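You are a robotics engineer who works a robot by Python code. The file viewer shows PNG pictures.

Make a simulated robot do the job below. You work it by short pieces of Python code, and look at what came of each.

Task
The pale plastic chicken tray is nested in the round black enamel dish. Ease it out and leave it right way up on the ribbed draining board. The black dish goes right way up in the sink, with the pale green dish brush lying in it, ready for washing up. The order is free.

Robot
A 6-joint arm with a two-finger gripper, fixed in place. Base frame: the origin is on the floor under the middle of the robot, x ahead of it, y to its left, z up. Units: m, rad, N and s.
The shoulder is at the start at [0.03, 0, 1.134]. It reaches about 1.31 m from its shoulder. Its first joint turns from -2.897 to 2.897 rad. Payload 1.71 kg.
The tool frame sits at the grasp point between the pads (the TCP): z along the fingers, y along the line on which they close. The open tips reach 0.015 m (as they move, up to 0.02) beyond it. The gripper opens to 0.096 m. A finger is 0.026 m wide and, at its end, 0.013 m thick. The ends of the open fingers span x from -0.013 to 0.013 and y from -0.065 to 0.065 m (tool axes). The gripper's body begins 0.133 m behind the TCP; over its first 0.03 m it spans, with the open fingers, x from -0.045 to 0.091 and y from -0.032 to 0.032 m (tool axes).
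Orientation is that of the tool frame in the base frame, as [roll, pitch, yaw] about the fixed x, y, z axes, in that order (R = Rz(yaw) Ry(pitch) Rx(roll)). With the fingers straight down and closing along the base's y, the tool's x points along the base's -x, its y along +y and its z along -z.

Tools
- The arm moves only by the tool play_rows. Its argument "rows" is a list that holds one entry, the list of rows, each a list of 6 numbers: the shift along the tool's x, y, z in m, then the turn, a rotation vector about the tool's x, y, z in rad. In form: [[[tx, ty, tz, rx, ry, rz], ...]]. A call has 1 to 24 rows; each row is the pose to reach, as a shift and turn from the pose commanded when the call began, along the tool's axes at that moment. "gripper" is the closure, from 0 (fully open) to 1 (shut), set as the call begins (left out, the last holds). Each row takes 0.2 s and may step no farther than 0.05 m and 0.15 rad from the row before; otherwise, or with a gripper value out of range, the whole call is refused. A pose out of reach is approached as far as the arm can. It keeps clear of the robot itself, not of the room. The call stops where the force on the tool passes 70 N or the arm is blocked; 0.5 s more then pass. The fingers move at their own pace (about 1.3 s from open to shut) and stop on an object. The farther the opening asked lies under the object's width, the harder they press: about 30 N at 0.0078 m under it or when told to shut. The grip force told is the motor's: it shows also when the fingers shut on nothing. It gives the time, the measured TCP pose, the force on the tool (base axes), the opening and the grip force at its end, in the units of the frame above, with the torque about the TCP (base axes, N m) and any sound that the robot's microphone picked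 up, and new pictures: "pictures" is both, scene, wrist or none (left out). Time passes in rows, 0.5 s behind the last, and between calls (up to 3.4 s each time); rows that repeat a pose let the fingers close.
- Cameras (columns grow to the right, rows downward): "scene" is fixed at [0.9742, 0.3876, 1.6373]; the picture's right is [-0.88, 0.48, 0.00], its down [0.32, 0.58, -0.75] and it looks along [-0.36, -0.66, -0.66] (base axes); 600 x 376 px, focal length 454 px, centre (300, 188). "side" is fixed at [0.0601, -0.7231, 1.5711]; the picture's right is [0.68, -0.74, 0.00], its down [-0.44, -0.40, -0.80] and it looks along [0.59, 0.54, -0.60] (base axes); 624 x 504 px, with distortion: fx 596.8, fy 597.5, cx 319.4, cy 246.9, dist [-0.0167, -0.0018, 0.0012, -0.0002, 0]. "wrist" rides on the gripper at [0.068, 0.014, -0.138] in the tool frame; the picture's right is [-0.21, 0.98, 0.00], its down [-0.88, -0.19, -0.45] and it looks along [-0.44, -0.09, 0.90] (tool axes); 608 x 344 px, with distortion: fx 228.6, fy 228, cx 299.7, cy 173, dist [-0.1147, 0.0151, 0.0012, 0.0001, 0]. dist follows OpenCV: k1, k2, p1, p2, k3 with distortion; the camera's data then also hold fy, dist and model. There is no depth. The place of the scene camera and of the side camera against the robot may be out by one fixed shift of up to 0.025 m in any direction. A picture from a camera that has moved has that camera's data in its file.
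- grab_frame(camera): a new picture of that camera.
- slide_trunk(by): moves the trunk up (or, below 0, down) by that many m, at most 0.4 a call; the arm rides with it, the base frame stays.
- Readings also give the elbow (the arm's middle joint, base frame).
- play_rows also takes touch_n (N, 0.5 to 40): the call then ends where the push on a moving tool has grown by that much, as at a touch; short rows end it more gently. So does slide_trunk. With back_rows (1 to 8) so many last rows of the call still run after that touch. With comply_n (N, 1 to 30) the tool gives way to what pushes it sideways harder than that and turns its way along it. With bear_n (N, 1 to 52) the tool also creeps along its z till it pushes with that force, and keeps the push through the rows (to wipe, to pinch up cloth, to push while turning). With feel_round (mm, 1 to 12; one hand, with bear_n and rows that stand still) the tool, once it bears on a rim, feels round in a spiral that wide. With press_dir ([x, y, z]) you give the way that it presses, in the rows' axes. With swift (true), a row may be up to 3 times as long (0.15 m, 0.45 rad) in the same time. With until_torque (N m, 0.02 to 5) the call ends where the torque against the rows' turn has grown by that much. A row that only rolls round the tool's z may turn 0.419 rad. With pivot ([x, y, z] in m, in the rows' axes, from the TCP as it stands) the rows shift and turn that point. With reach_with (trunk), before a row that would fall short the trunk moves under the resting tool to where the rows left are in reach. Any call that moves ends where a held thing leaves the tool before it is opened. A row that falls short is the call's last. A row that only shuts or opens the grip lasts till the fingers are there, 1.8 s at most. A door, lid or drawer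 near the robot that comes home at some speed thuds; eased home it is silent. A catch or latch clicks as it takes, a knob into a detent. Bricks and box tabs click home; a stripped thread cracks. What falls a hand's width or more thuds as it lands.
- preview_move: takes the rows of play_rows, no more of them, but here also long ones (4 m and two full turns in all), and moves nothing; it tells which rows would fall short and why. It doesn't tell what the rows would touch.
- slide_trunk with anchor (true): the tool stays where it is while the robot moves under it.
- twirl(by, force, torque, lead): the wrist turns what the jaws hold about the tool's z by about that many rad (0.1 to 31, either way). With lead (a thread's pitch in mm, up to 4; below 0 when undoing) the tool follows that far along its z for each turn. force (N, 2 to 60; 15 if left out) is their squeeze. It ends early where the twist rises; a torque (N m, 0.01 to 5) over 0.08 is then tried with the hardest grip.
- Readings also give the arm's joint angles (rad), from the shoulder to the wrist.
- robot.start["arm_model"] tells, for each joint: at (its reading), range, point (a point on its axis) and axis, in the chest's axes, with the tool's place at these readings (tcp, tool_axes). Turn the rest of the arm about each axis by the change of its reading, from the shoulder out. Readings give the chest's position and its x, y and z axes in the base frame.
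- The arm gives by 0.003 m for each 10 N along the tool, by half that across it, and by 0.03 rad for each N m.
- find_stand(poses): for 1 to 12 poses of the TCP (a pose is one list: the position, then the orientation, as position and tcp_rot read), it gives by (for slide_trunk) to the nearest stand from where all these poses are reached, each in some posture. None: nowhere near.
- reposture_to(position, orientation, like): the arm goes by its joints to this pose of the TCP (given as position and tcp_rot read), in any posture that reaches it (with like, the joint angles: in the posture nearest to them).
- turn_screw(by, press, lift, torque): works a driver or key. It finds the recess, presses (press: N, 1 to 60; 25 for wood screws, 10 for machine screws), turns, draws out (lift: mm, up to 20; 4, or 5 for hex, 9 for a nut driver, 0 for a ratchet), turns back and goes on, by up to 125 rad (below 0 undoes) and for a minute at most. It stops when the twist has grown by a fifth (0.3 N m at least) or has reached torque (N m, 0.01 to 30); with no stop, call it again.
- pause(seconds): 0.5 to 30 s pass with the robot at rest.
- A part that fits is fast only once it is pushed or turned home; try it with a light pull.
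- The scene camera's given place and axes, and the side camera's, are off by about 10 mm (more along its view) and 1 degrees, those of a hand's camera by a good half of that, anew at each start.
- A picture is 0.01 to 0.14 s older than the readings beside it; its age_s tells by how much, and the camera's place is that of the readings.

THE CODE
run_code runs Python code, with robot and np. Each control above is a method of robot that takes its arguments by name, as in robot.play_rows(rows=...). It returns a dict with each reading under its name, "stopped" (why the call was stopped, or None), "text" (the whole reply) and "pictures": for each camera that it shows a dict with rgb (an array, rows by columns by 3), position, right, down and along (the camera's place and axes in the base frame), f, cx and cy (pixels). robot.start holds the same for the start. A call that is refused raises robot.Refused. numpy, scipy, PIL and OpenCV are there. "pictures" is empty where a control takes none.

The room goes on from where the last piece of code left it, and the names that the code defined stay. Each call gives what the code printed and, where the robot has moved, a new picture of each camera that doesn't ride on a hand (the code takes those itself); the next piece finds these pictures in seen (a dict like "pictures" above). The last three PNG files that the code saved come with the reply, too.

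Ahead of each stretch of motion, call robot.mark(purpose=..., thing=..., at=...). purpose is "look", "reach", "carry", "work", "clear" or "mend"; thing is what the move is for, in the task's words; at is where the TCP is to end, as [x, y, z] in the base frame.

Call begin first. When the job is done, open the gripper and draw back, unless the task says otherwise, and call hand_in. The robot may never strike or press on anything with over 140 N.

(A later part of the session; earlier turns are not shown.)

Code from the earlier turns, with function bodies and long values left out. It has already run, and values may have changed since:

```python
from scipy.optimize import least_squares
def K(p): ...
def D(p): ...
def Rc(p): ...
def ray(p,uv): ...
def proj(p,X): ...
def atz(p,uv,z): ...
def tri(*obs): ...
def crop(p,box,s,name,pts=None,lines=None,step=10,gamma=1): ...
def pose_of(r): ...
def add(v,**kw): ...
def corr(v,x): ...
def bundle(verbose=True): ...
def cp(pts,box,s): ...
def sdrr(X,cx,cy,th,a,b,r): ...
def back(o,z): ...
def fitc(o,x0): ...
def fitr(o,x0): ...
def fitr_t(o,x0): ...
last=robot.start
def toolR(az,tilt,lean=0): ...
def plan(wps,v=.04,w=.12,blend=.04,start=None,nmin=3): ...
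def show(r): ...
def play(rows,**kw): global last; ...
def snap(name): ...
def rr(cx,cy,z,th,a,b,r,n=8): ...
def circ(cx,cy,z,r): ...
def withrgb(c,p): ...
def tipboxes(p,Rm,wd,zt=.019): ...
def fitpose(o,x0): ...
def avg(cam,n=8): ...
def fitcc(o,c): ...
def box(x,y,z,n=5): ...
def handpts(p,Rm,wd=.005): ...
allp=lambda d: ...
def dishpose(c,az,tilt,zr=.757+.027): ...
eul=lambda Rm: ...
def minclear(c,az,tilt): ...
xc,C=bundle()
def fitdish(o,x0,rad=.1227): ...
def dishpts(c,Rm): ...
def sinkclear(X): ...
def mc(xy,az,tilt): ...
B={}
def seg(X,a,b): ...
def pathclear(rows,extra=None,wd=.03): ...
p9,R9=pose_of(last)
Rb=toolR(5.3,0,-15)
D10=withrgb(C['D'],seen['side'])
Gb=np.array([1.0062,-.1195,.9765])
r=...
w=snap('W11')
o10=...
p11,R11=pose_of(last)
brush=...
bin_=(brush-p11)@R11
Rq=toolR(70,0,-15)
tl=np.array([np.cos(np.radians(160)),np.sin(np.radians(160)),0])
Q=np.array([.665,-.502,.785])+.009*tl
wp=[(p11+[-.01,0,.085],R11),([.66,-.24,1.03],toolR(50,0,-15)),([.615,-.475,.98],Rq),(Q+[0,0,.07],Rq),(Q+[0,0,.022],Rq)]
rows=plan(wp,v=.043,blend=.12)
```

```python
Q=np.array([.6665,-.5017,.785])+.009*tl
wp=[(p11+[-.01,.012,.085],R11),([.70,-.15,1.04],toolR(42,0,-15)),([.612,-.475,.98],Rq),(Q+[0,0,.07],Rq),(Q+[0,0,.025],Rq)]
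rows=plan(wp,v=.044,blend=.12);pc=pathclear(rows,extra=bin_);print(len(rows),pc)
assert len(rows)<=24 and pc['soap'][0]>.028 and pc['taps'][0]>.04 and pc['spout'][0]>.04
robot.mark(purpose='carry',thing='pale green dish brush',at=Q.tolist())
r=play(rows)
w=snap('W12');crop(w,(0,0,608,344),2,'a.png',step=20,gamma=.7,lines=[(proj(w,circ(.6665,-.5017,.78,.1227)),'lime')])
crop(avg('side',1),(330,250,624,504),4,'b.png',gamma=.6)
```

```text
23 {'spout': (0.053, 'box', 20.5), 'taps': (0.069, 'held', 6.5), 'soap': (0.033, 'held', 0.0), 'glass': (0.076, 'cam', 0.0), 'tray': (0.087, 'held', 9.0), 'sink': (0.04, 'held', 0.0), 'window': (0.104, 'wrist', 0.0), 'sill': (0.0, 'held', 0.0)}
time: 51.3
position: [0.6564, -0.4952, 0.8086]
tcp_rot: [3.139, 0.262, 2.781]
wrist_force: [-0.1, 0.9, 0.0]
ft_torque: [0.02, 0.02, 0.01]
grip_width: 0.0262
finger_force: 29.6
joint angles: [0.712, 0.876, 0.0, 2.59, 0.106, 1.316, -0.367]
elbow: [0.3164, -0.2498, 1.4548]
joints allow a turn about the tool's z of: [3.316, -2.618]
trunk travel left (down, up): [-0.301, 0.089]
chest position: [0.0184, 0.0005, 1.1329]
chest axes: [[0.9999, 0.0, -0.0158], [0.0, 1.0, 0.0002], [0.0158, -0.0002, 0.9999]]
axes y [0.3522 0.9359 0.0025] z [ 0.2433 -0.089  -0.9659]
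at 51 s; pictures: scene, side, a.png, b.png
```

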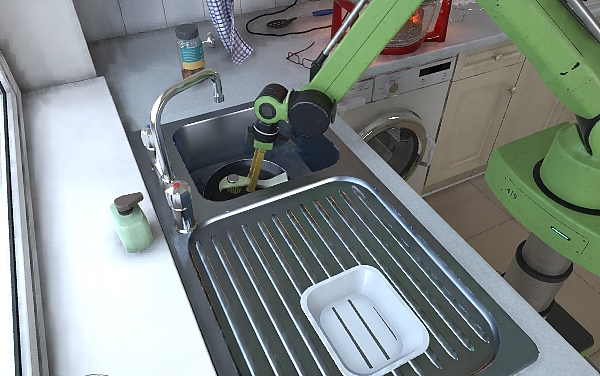

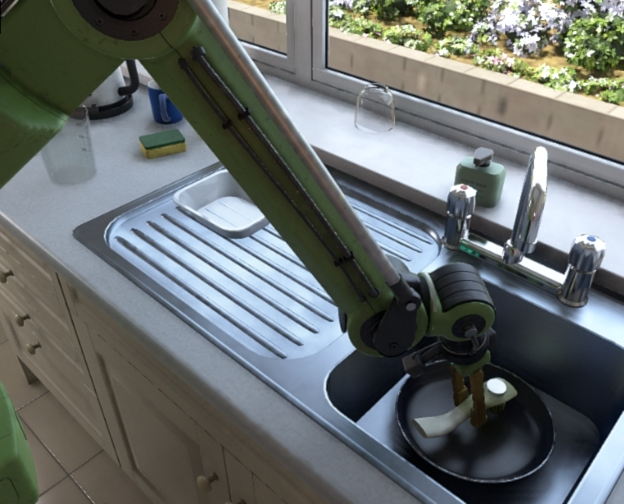

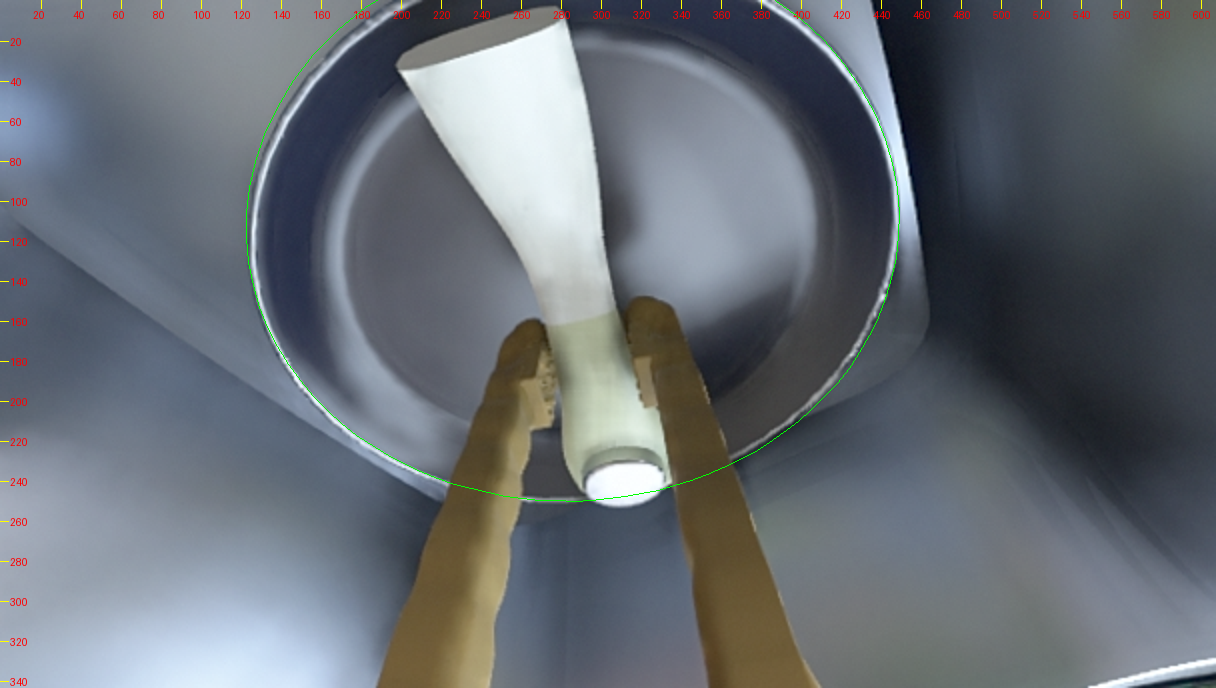

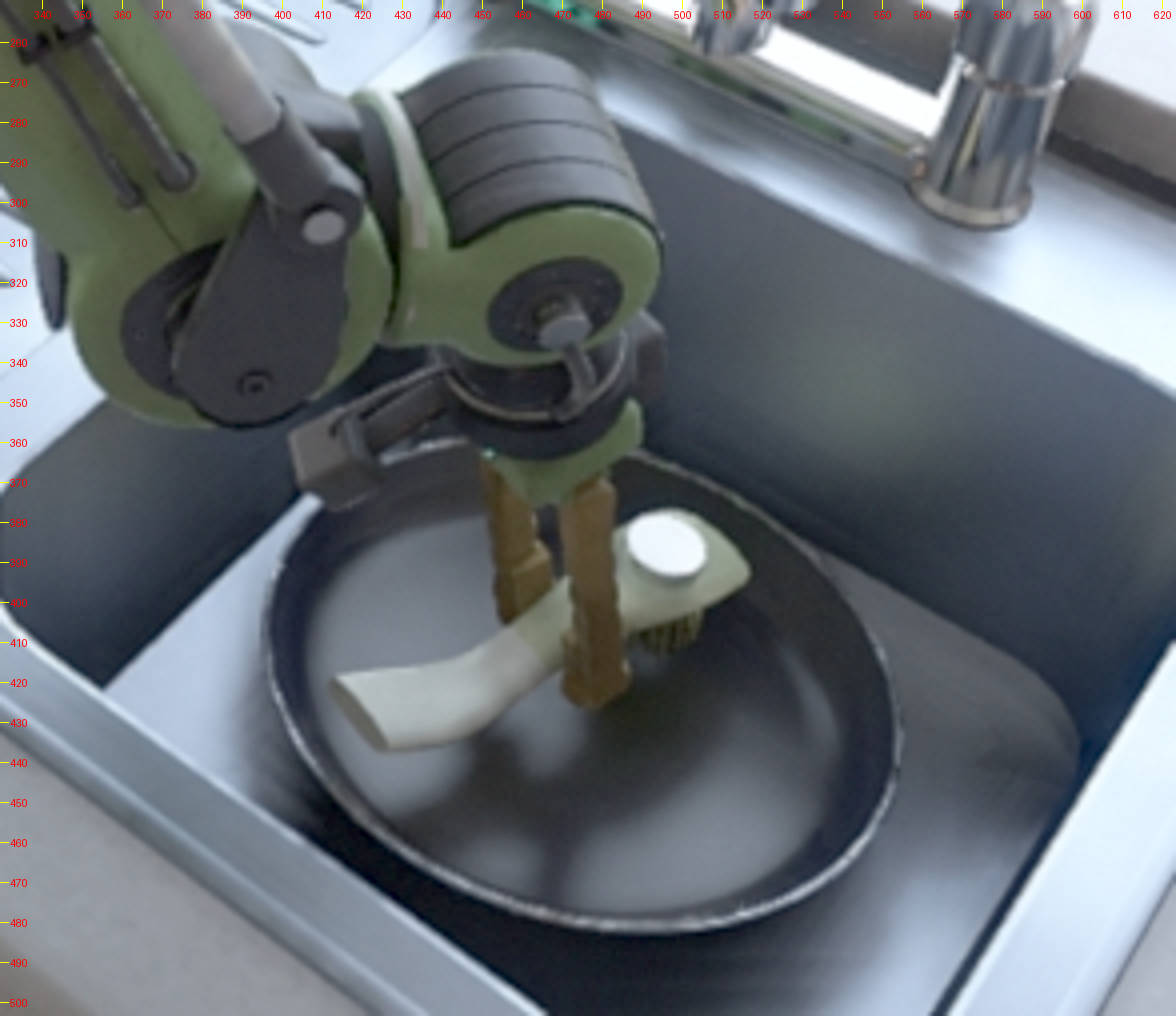

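```python
r=play(plan([(Q+[.002,-.001,-.012],Rq)],v=.0035),touch_n=2.5)
w=snap('W13');crop(w,(0,0,608,344),2,'a.png',step=20,gamma=.7)
crop(avg('side',1),(330,250,624,504),4,'b.png',gamma=.6)
```

```text
time: 53.9
position: [0.6595, -0.4981, 0.7835]
tcp_rot: [3.139, 0.262, 2.79]
wrist_force: [0.3, -0.1, 0.0]
ft_torque: [-0.02, -0.01, 0.03]
grip_width: 0.0262
finger_force: 29.5
joint angles: [0.712, 0.923, 0.0, 2.618, 0.106, 1.318, -0.375]
elbow: [0.3301, -0.2625, 1.4323]
joints allow a turn about the tool's z of: [3.316, -2.618]
trunk travel left (down, up): [-0.301, 0.089]
chest position: [0.0183, 0.0007, 1.1328]
chest axes: [[0.9999, 0.0, -0.0158], [0.0, 1.0, 0.0001], [0.0158, -0.0001, 0.9999]]
stopped in row 11: the force on the tool changed by as much as was asked; the commanded pose now lies on the row's line, as far along as the tool got
axes y [0.3438 0.9391 0.0025] z [ 0.2441 -0.0868 -0.9659]
at 54 s; pictures: scene, side, a.png, b.png
```

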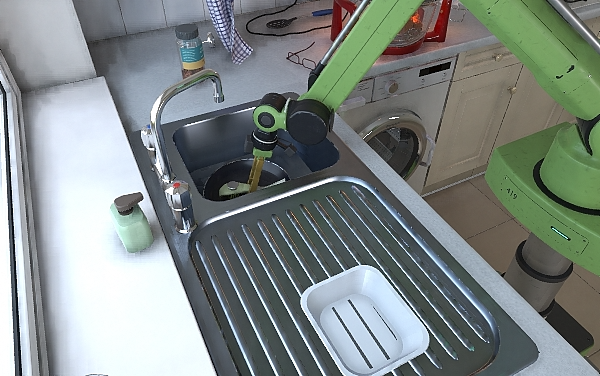

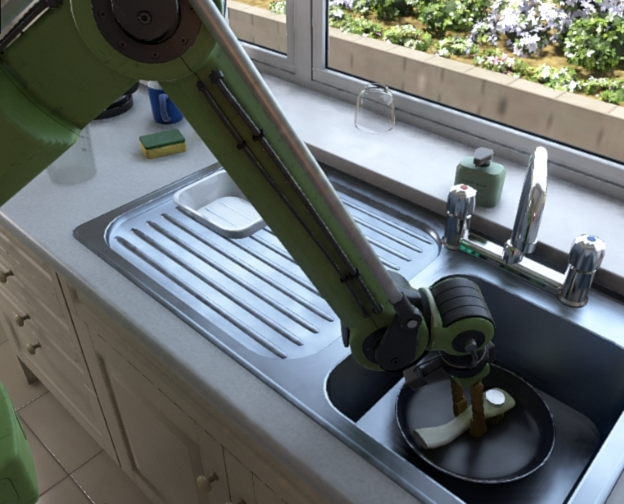

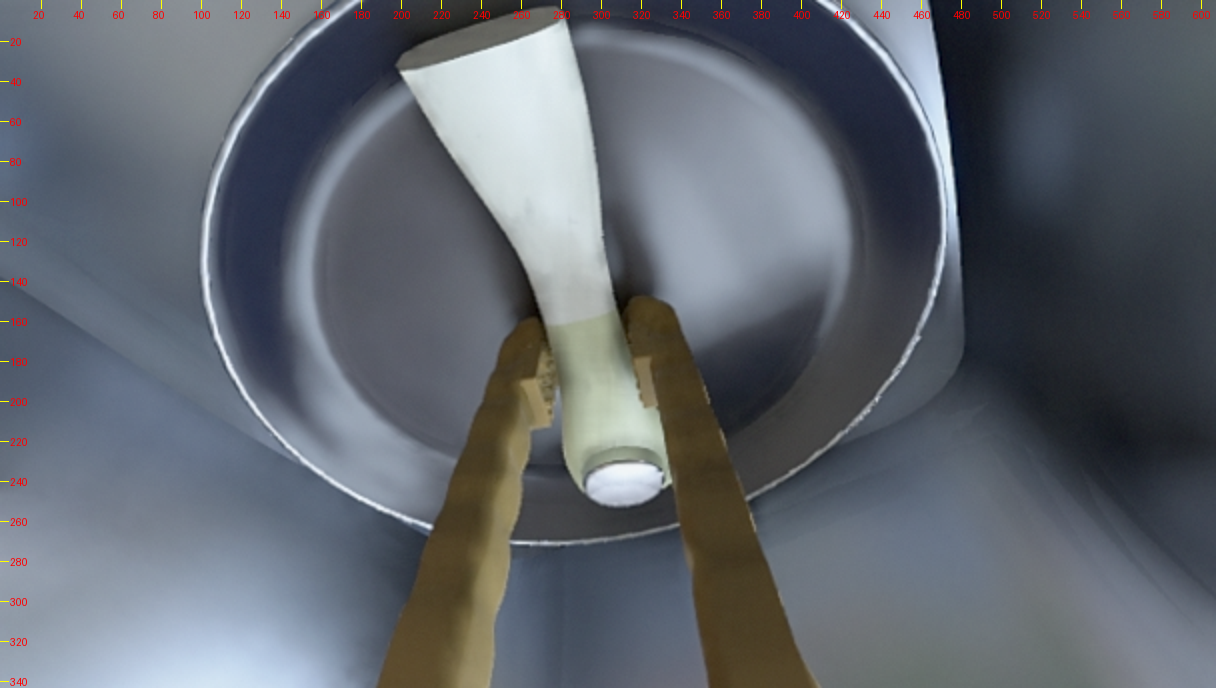

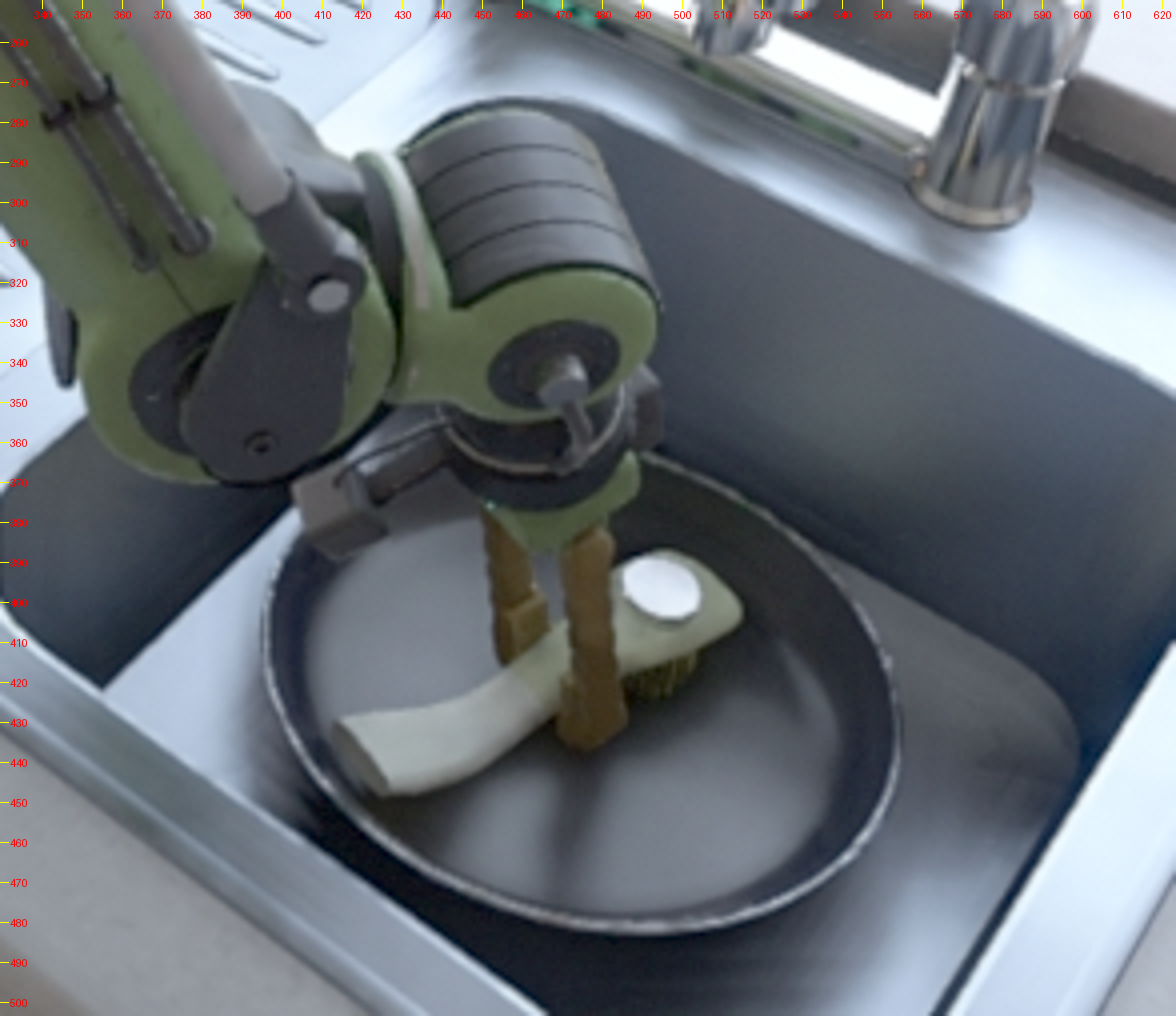

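```python
p13,R13=pose_of(last);E=np.array([.47,-.43,1.10])
robot.mark(purpose='clear',thing='pale green dish brush',at=E.tolist())
r=play([[0]*6],gripper=.45)
rows=plan([(p13-.2*R13[:,2],R13),(E,R13)],v=.035,blend=.08);pc=pathclear(rows,wd=.096);print(pc)
assert pc['spout'][0]>.04 and pc['sink'][0]>.03
r=play(rows,gripper=0)
w=snap('W14');crop(w,(0,0,608,344),2,'a.png',step=20,gamma=.8)
crop(avg('side',1),(0,0,624,504),2,'b.png',gamma=.8,step=50);crop(avg('scene',1),(0,0,600,376),2,'c.png',gamma=.9,step=50)
```

```text
time: 54.9
position: [0.6591, -0.4984, 0.7835]
tcp_rot: [3.141, 0.26, 2.79]
wrist_force: [0.6, 0.6, -1.1]
mean force: [0.25, 0.27, 0.12]
ft_torque: [-0.03, 0.0, -0.04]
grip_width: 0.0527
finger_force: 0.1
joint angles: [0.712, 0.923, 0.0, 2.618, 0.106, 1.318, -0.375]
elbow: [0.332, -0.2574, 1.4344]
joints allow a turn about the tool's z of: [3.316, -2.618]
trunk travel left (down, up): [-0.301, 0.089]
chest position: [0.0183, 0.0007, 1.1329]
chest axes: [[0.9999, 0.0, -0.0158], [0.0, 1.0, 0.0001], [0.0158, -0.0001, 0.9999]]
axes y [0.3443 0.9389 0.0006] z [ 0.2416 -0.088  -0.9664]
{'spout': (0.062, 'wrist', 1.0), 'taps': (0.177, 'box', 0.0), 'soap': (0.307, 'fing', 4.5), 'glass': (0.618, 'fing', 5.0), 'tray': (0.321, 'disc', 0.0), 'sink': (0.066, 'disc', 0.0), 'window': (0.453, 'fing', 0.0), 'sill': (0.231, 'fing', 0.0)}
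time: 58.3
position: [0.4677, -0.4299, 1.0989]
tcp_rot: [3.141, 0.267, 2.79]
wrist_force: [-0.1, 1.2, 0.2]
ft_torque: [0.03, 0.01, -0.01]
grip_width: 0.0962
finger_force: 0.0
joint angles: [0.855, 0.15, 0.0, 2.224, 0.143, 1.328, -0.522]
elbow: [0.0765, -0.0563, 1.6297]
joints allow a turn about the tool's z of: [3.491, -2.443]
trunk travel left (down, up): [-0.301, 0.089]
chest position: [0.018, 0.0007, 1.1328]
chest axes: [[0.9999, 0.0, -0.0155], [0.0, 1.0, 0.0001], [0.0155, -0.0001, 0.9999]]
axes y [0.3442 0.9389 0.0006] z [ 0.2479 -0.0903 -0.9646]
at 58 s; pictures: scene, side, a.png, b.png, c.png
```

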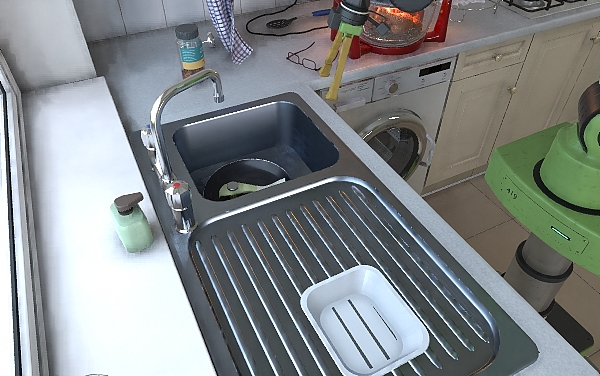

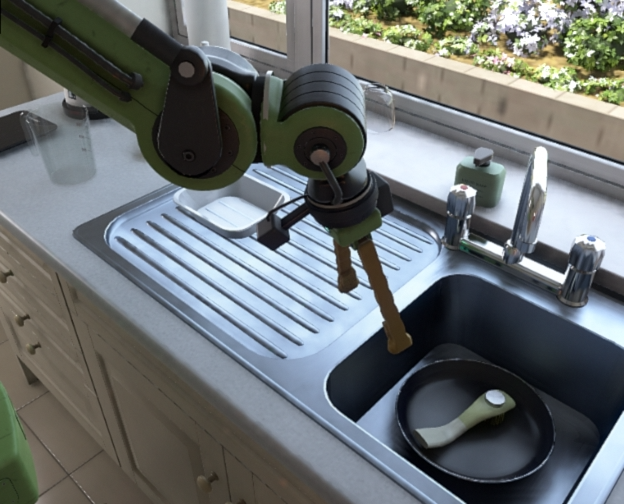

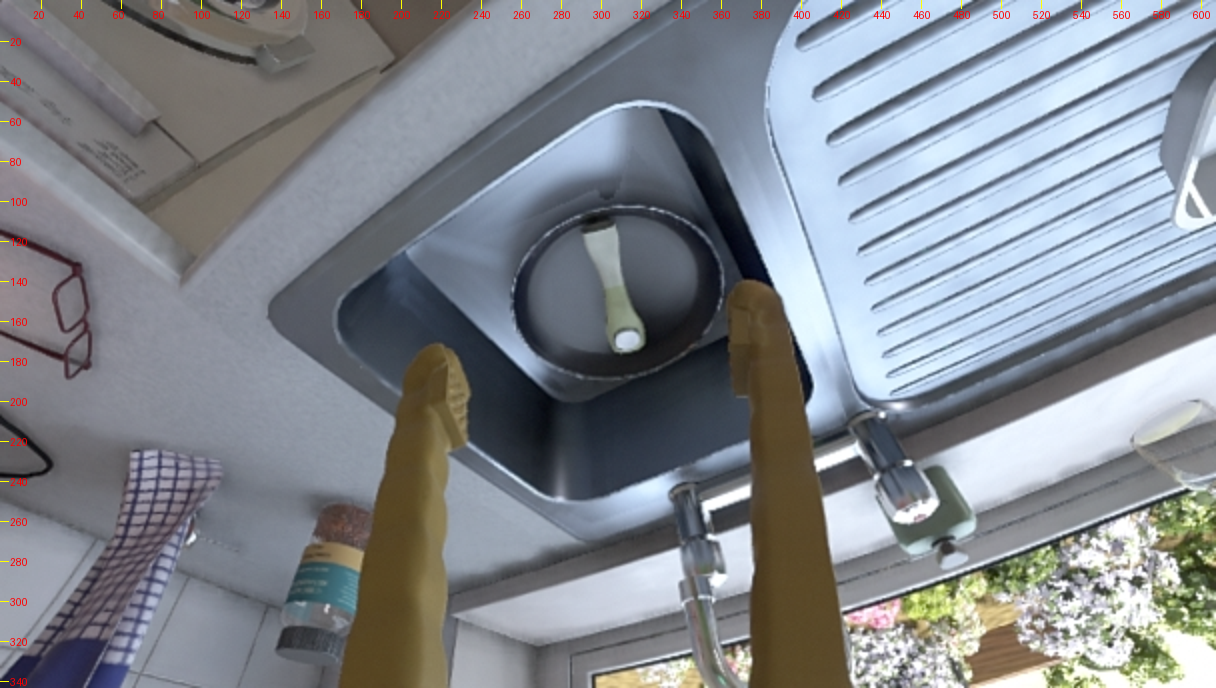

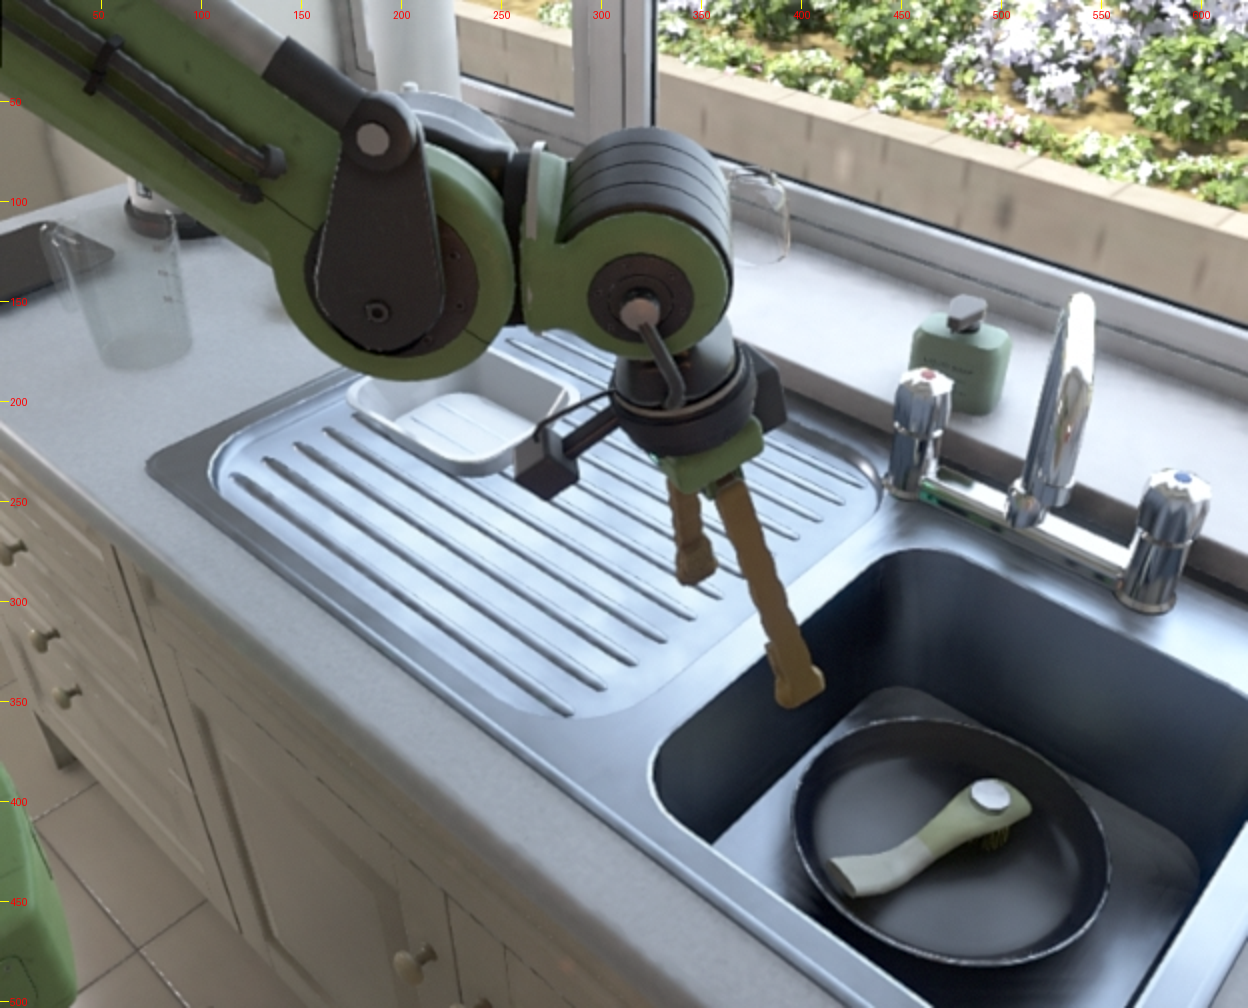

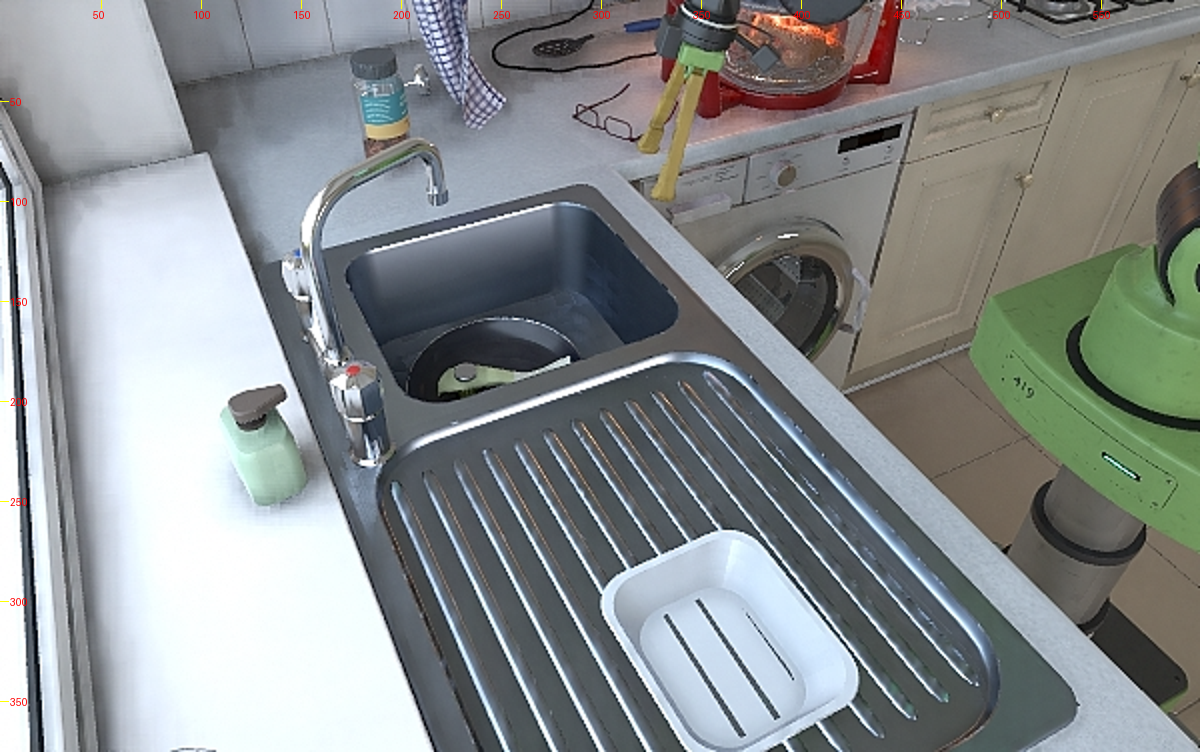

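Request:
hand_in()

```text
Handed in.
```

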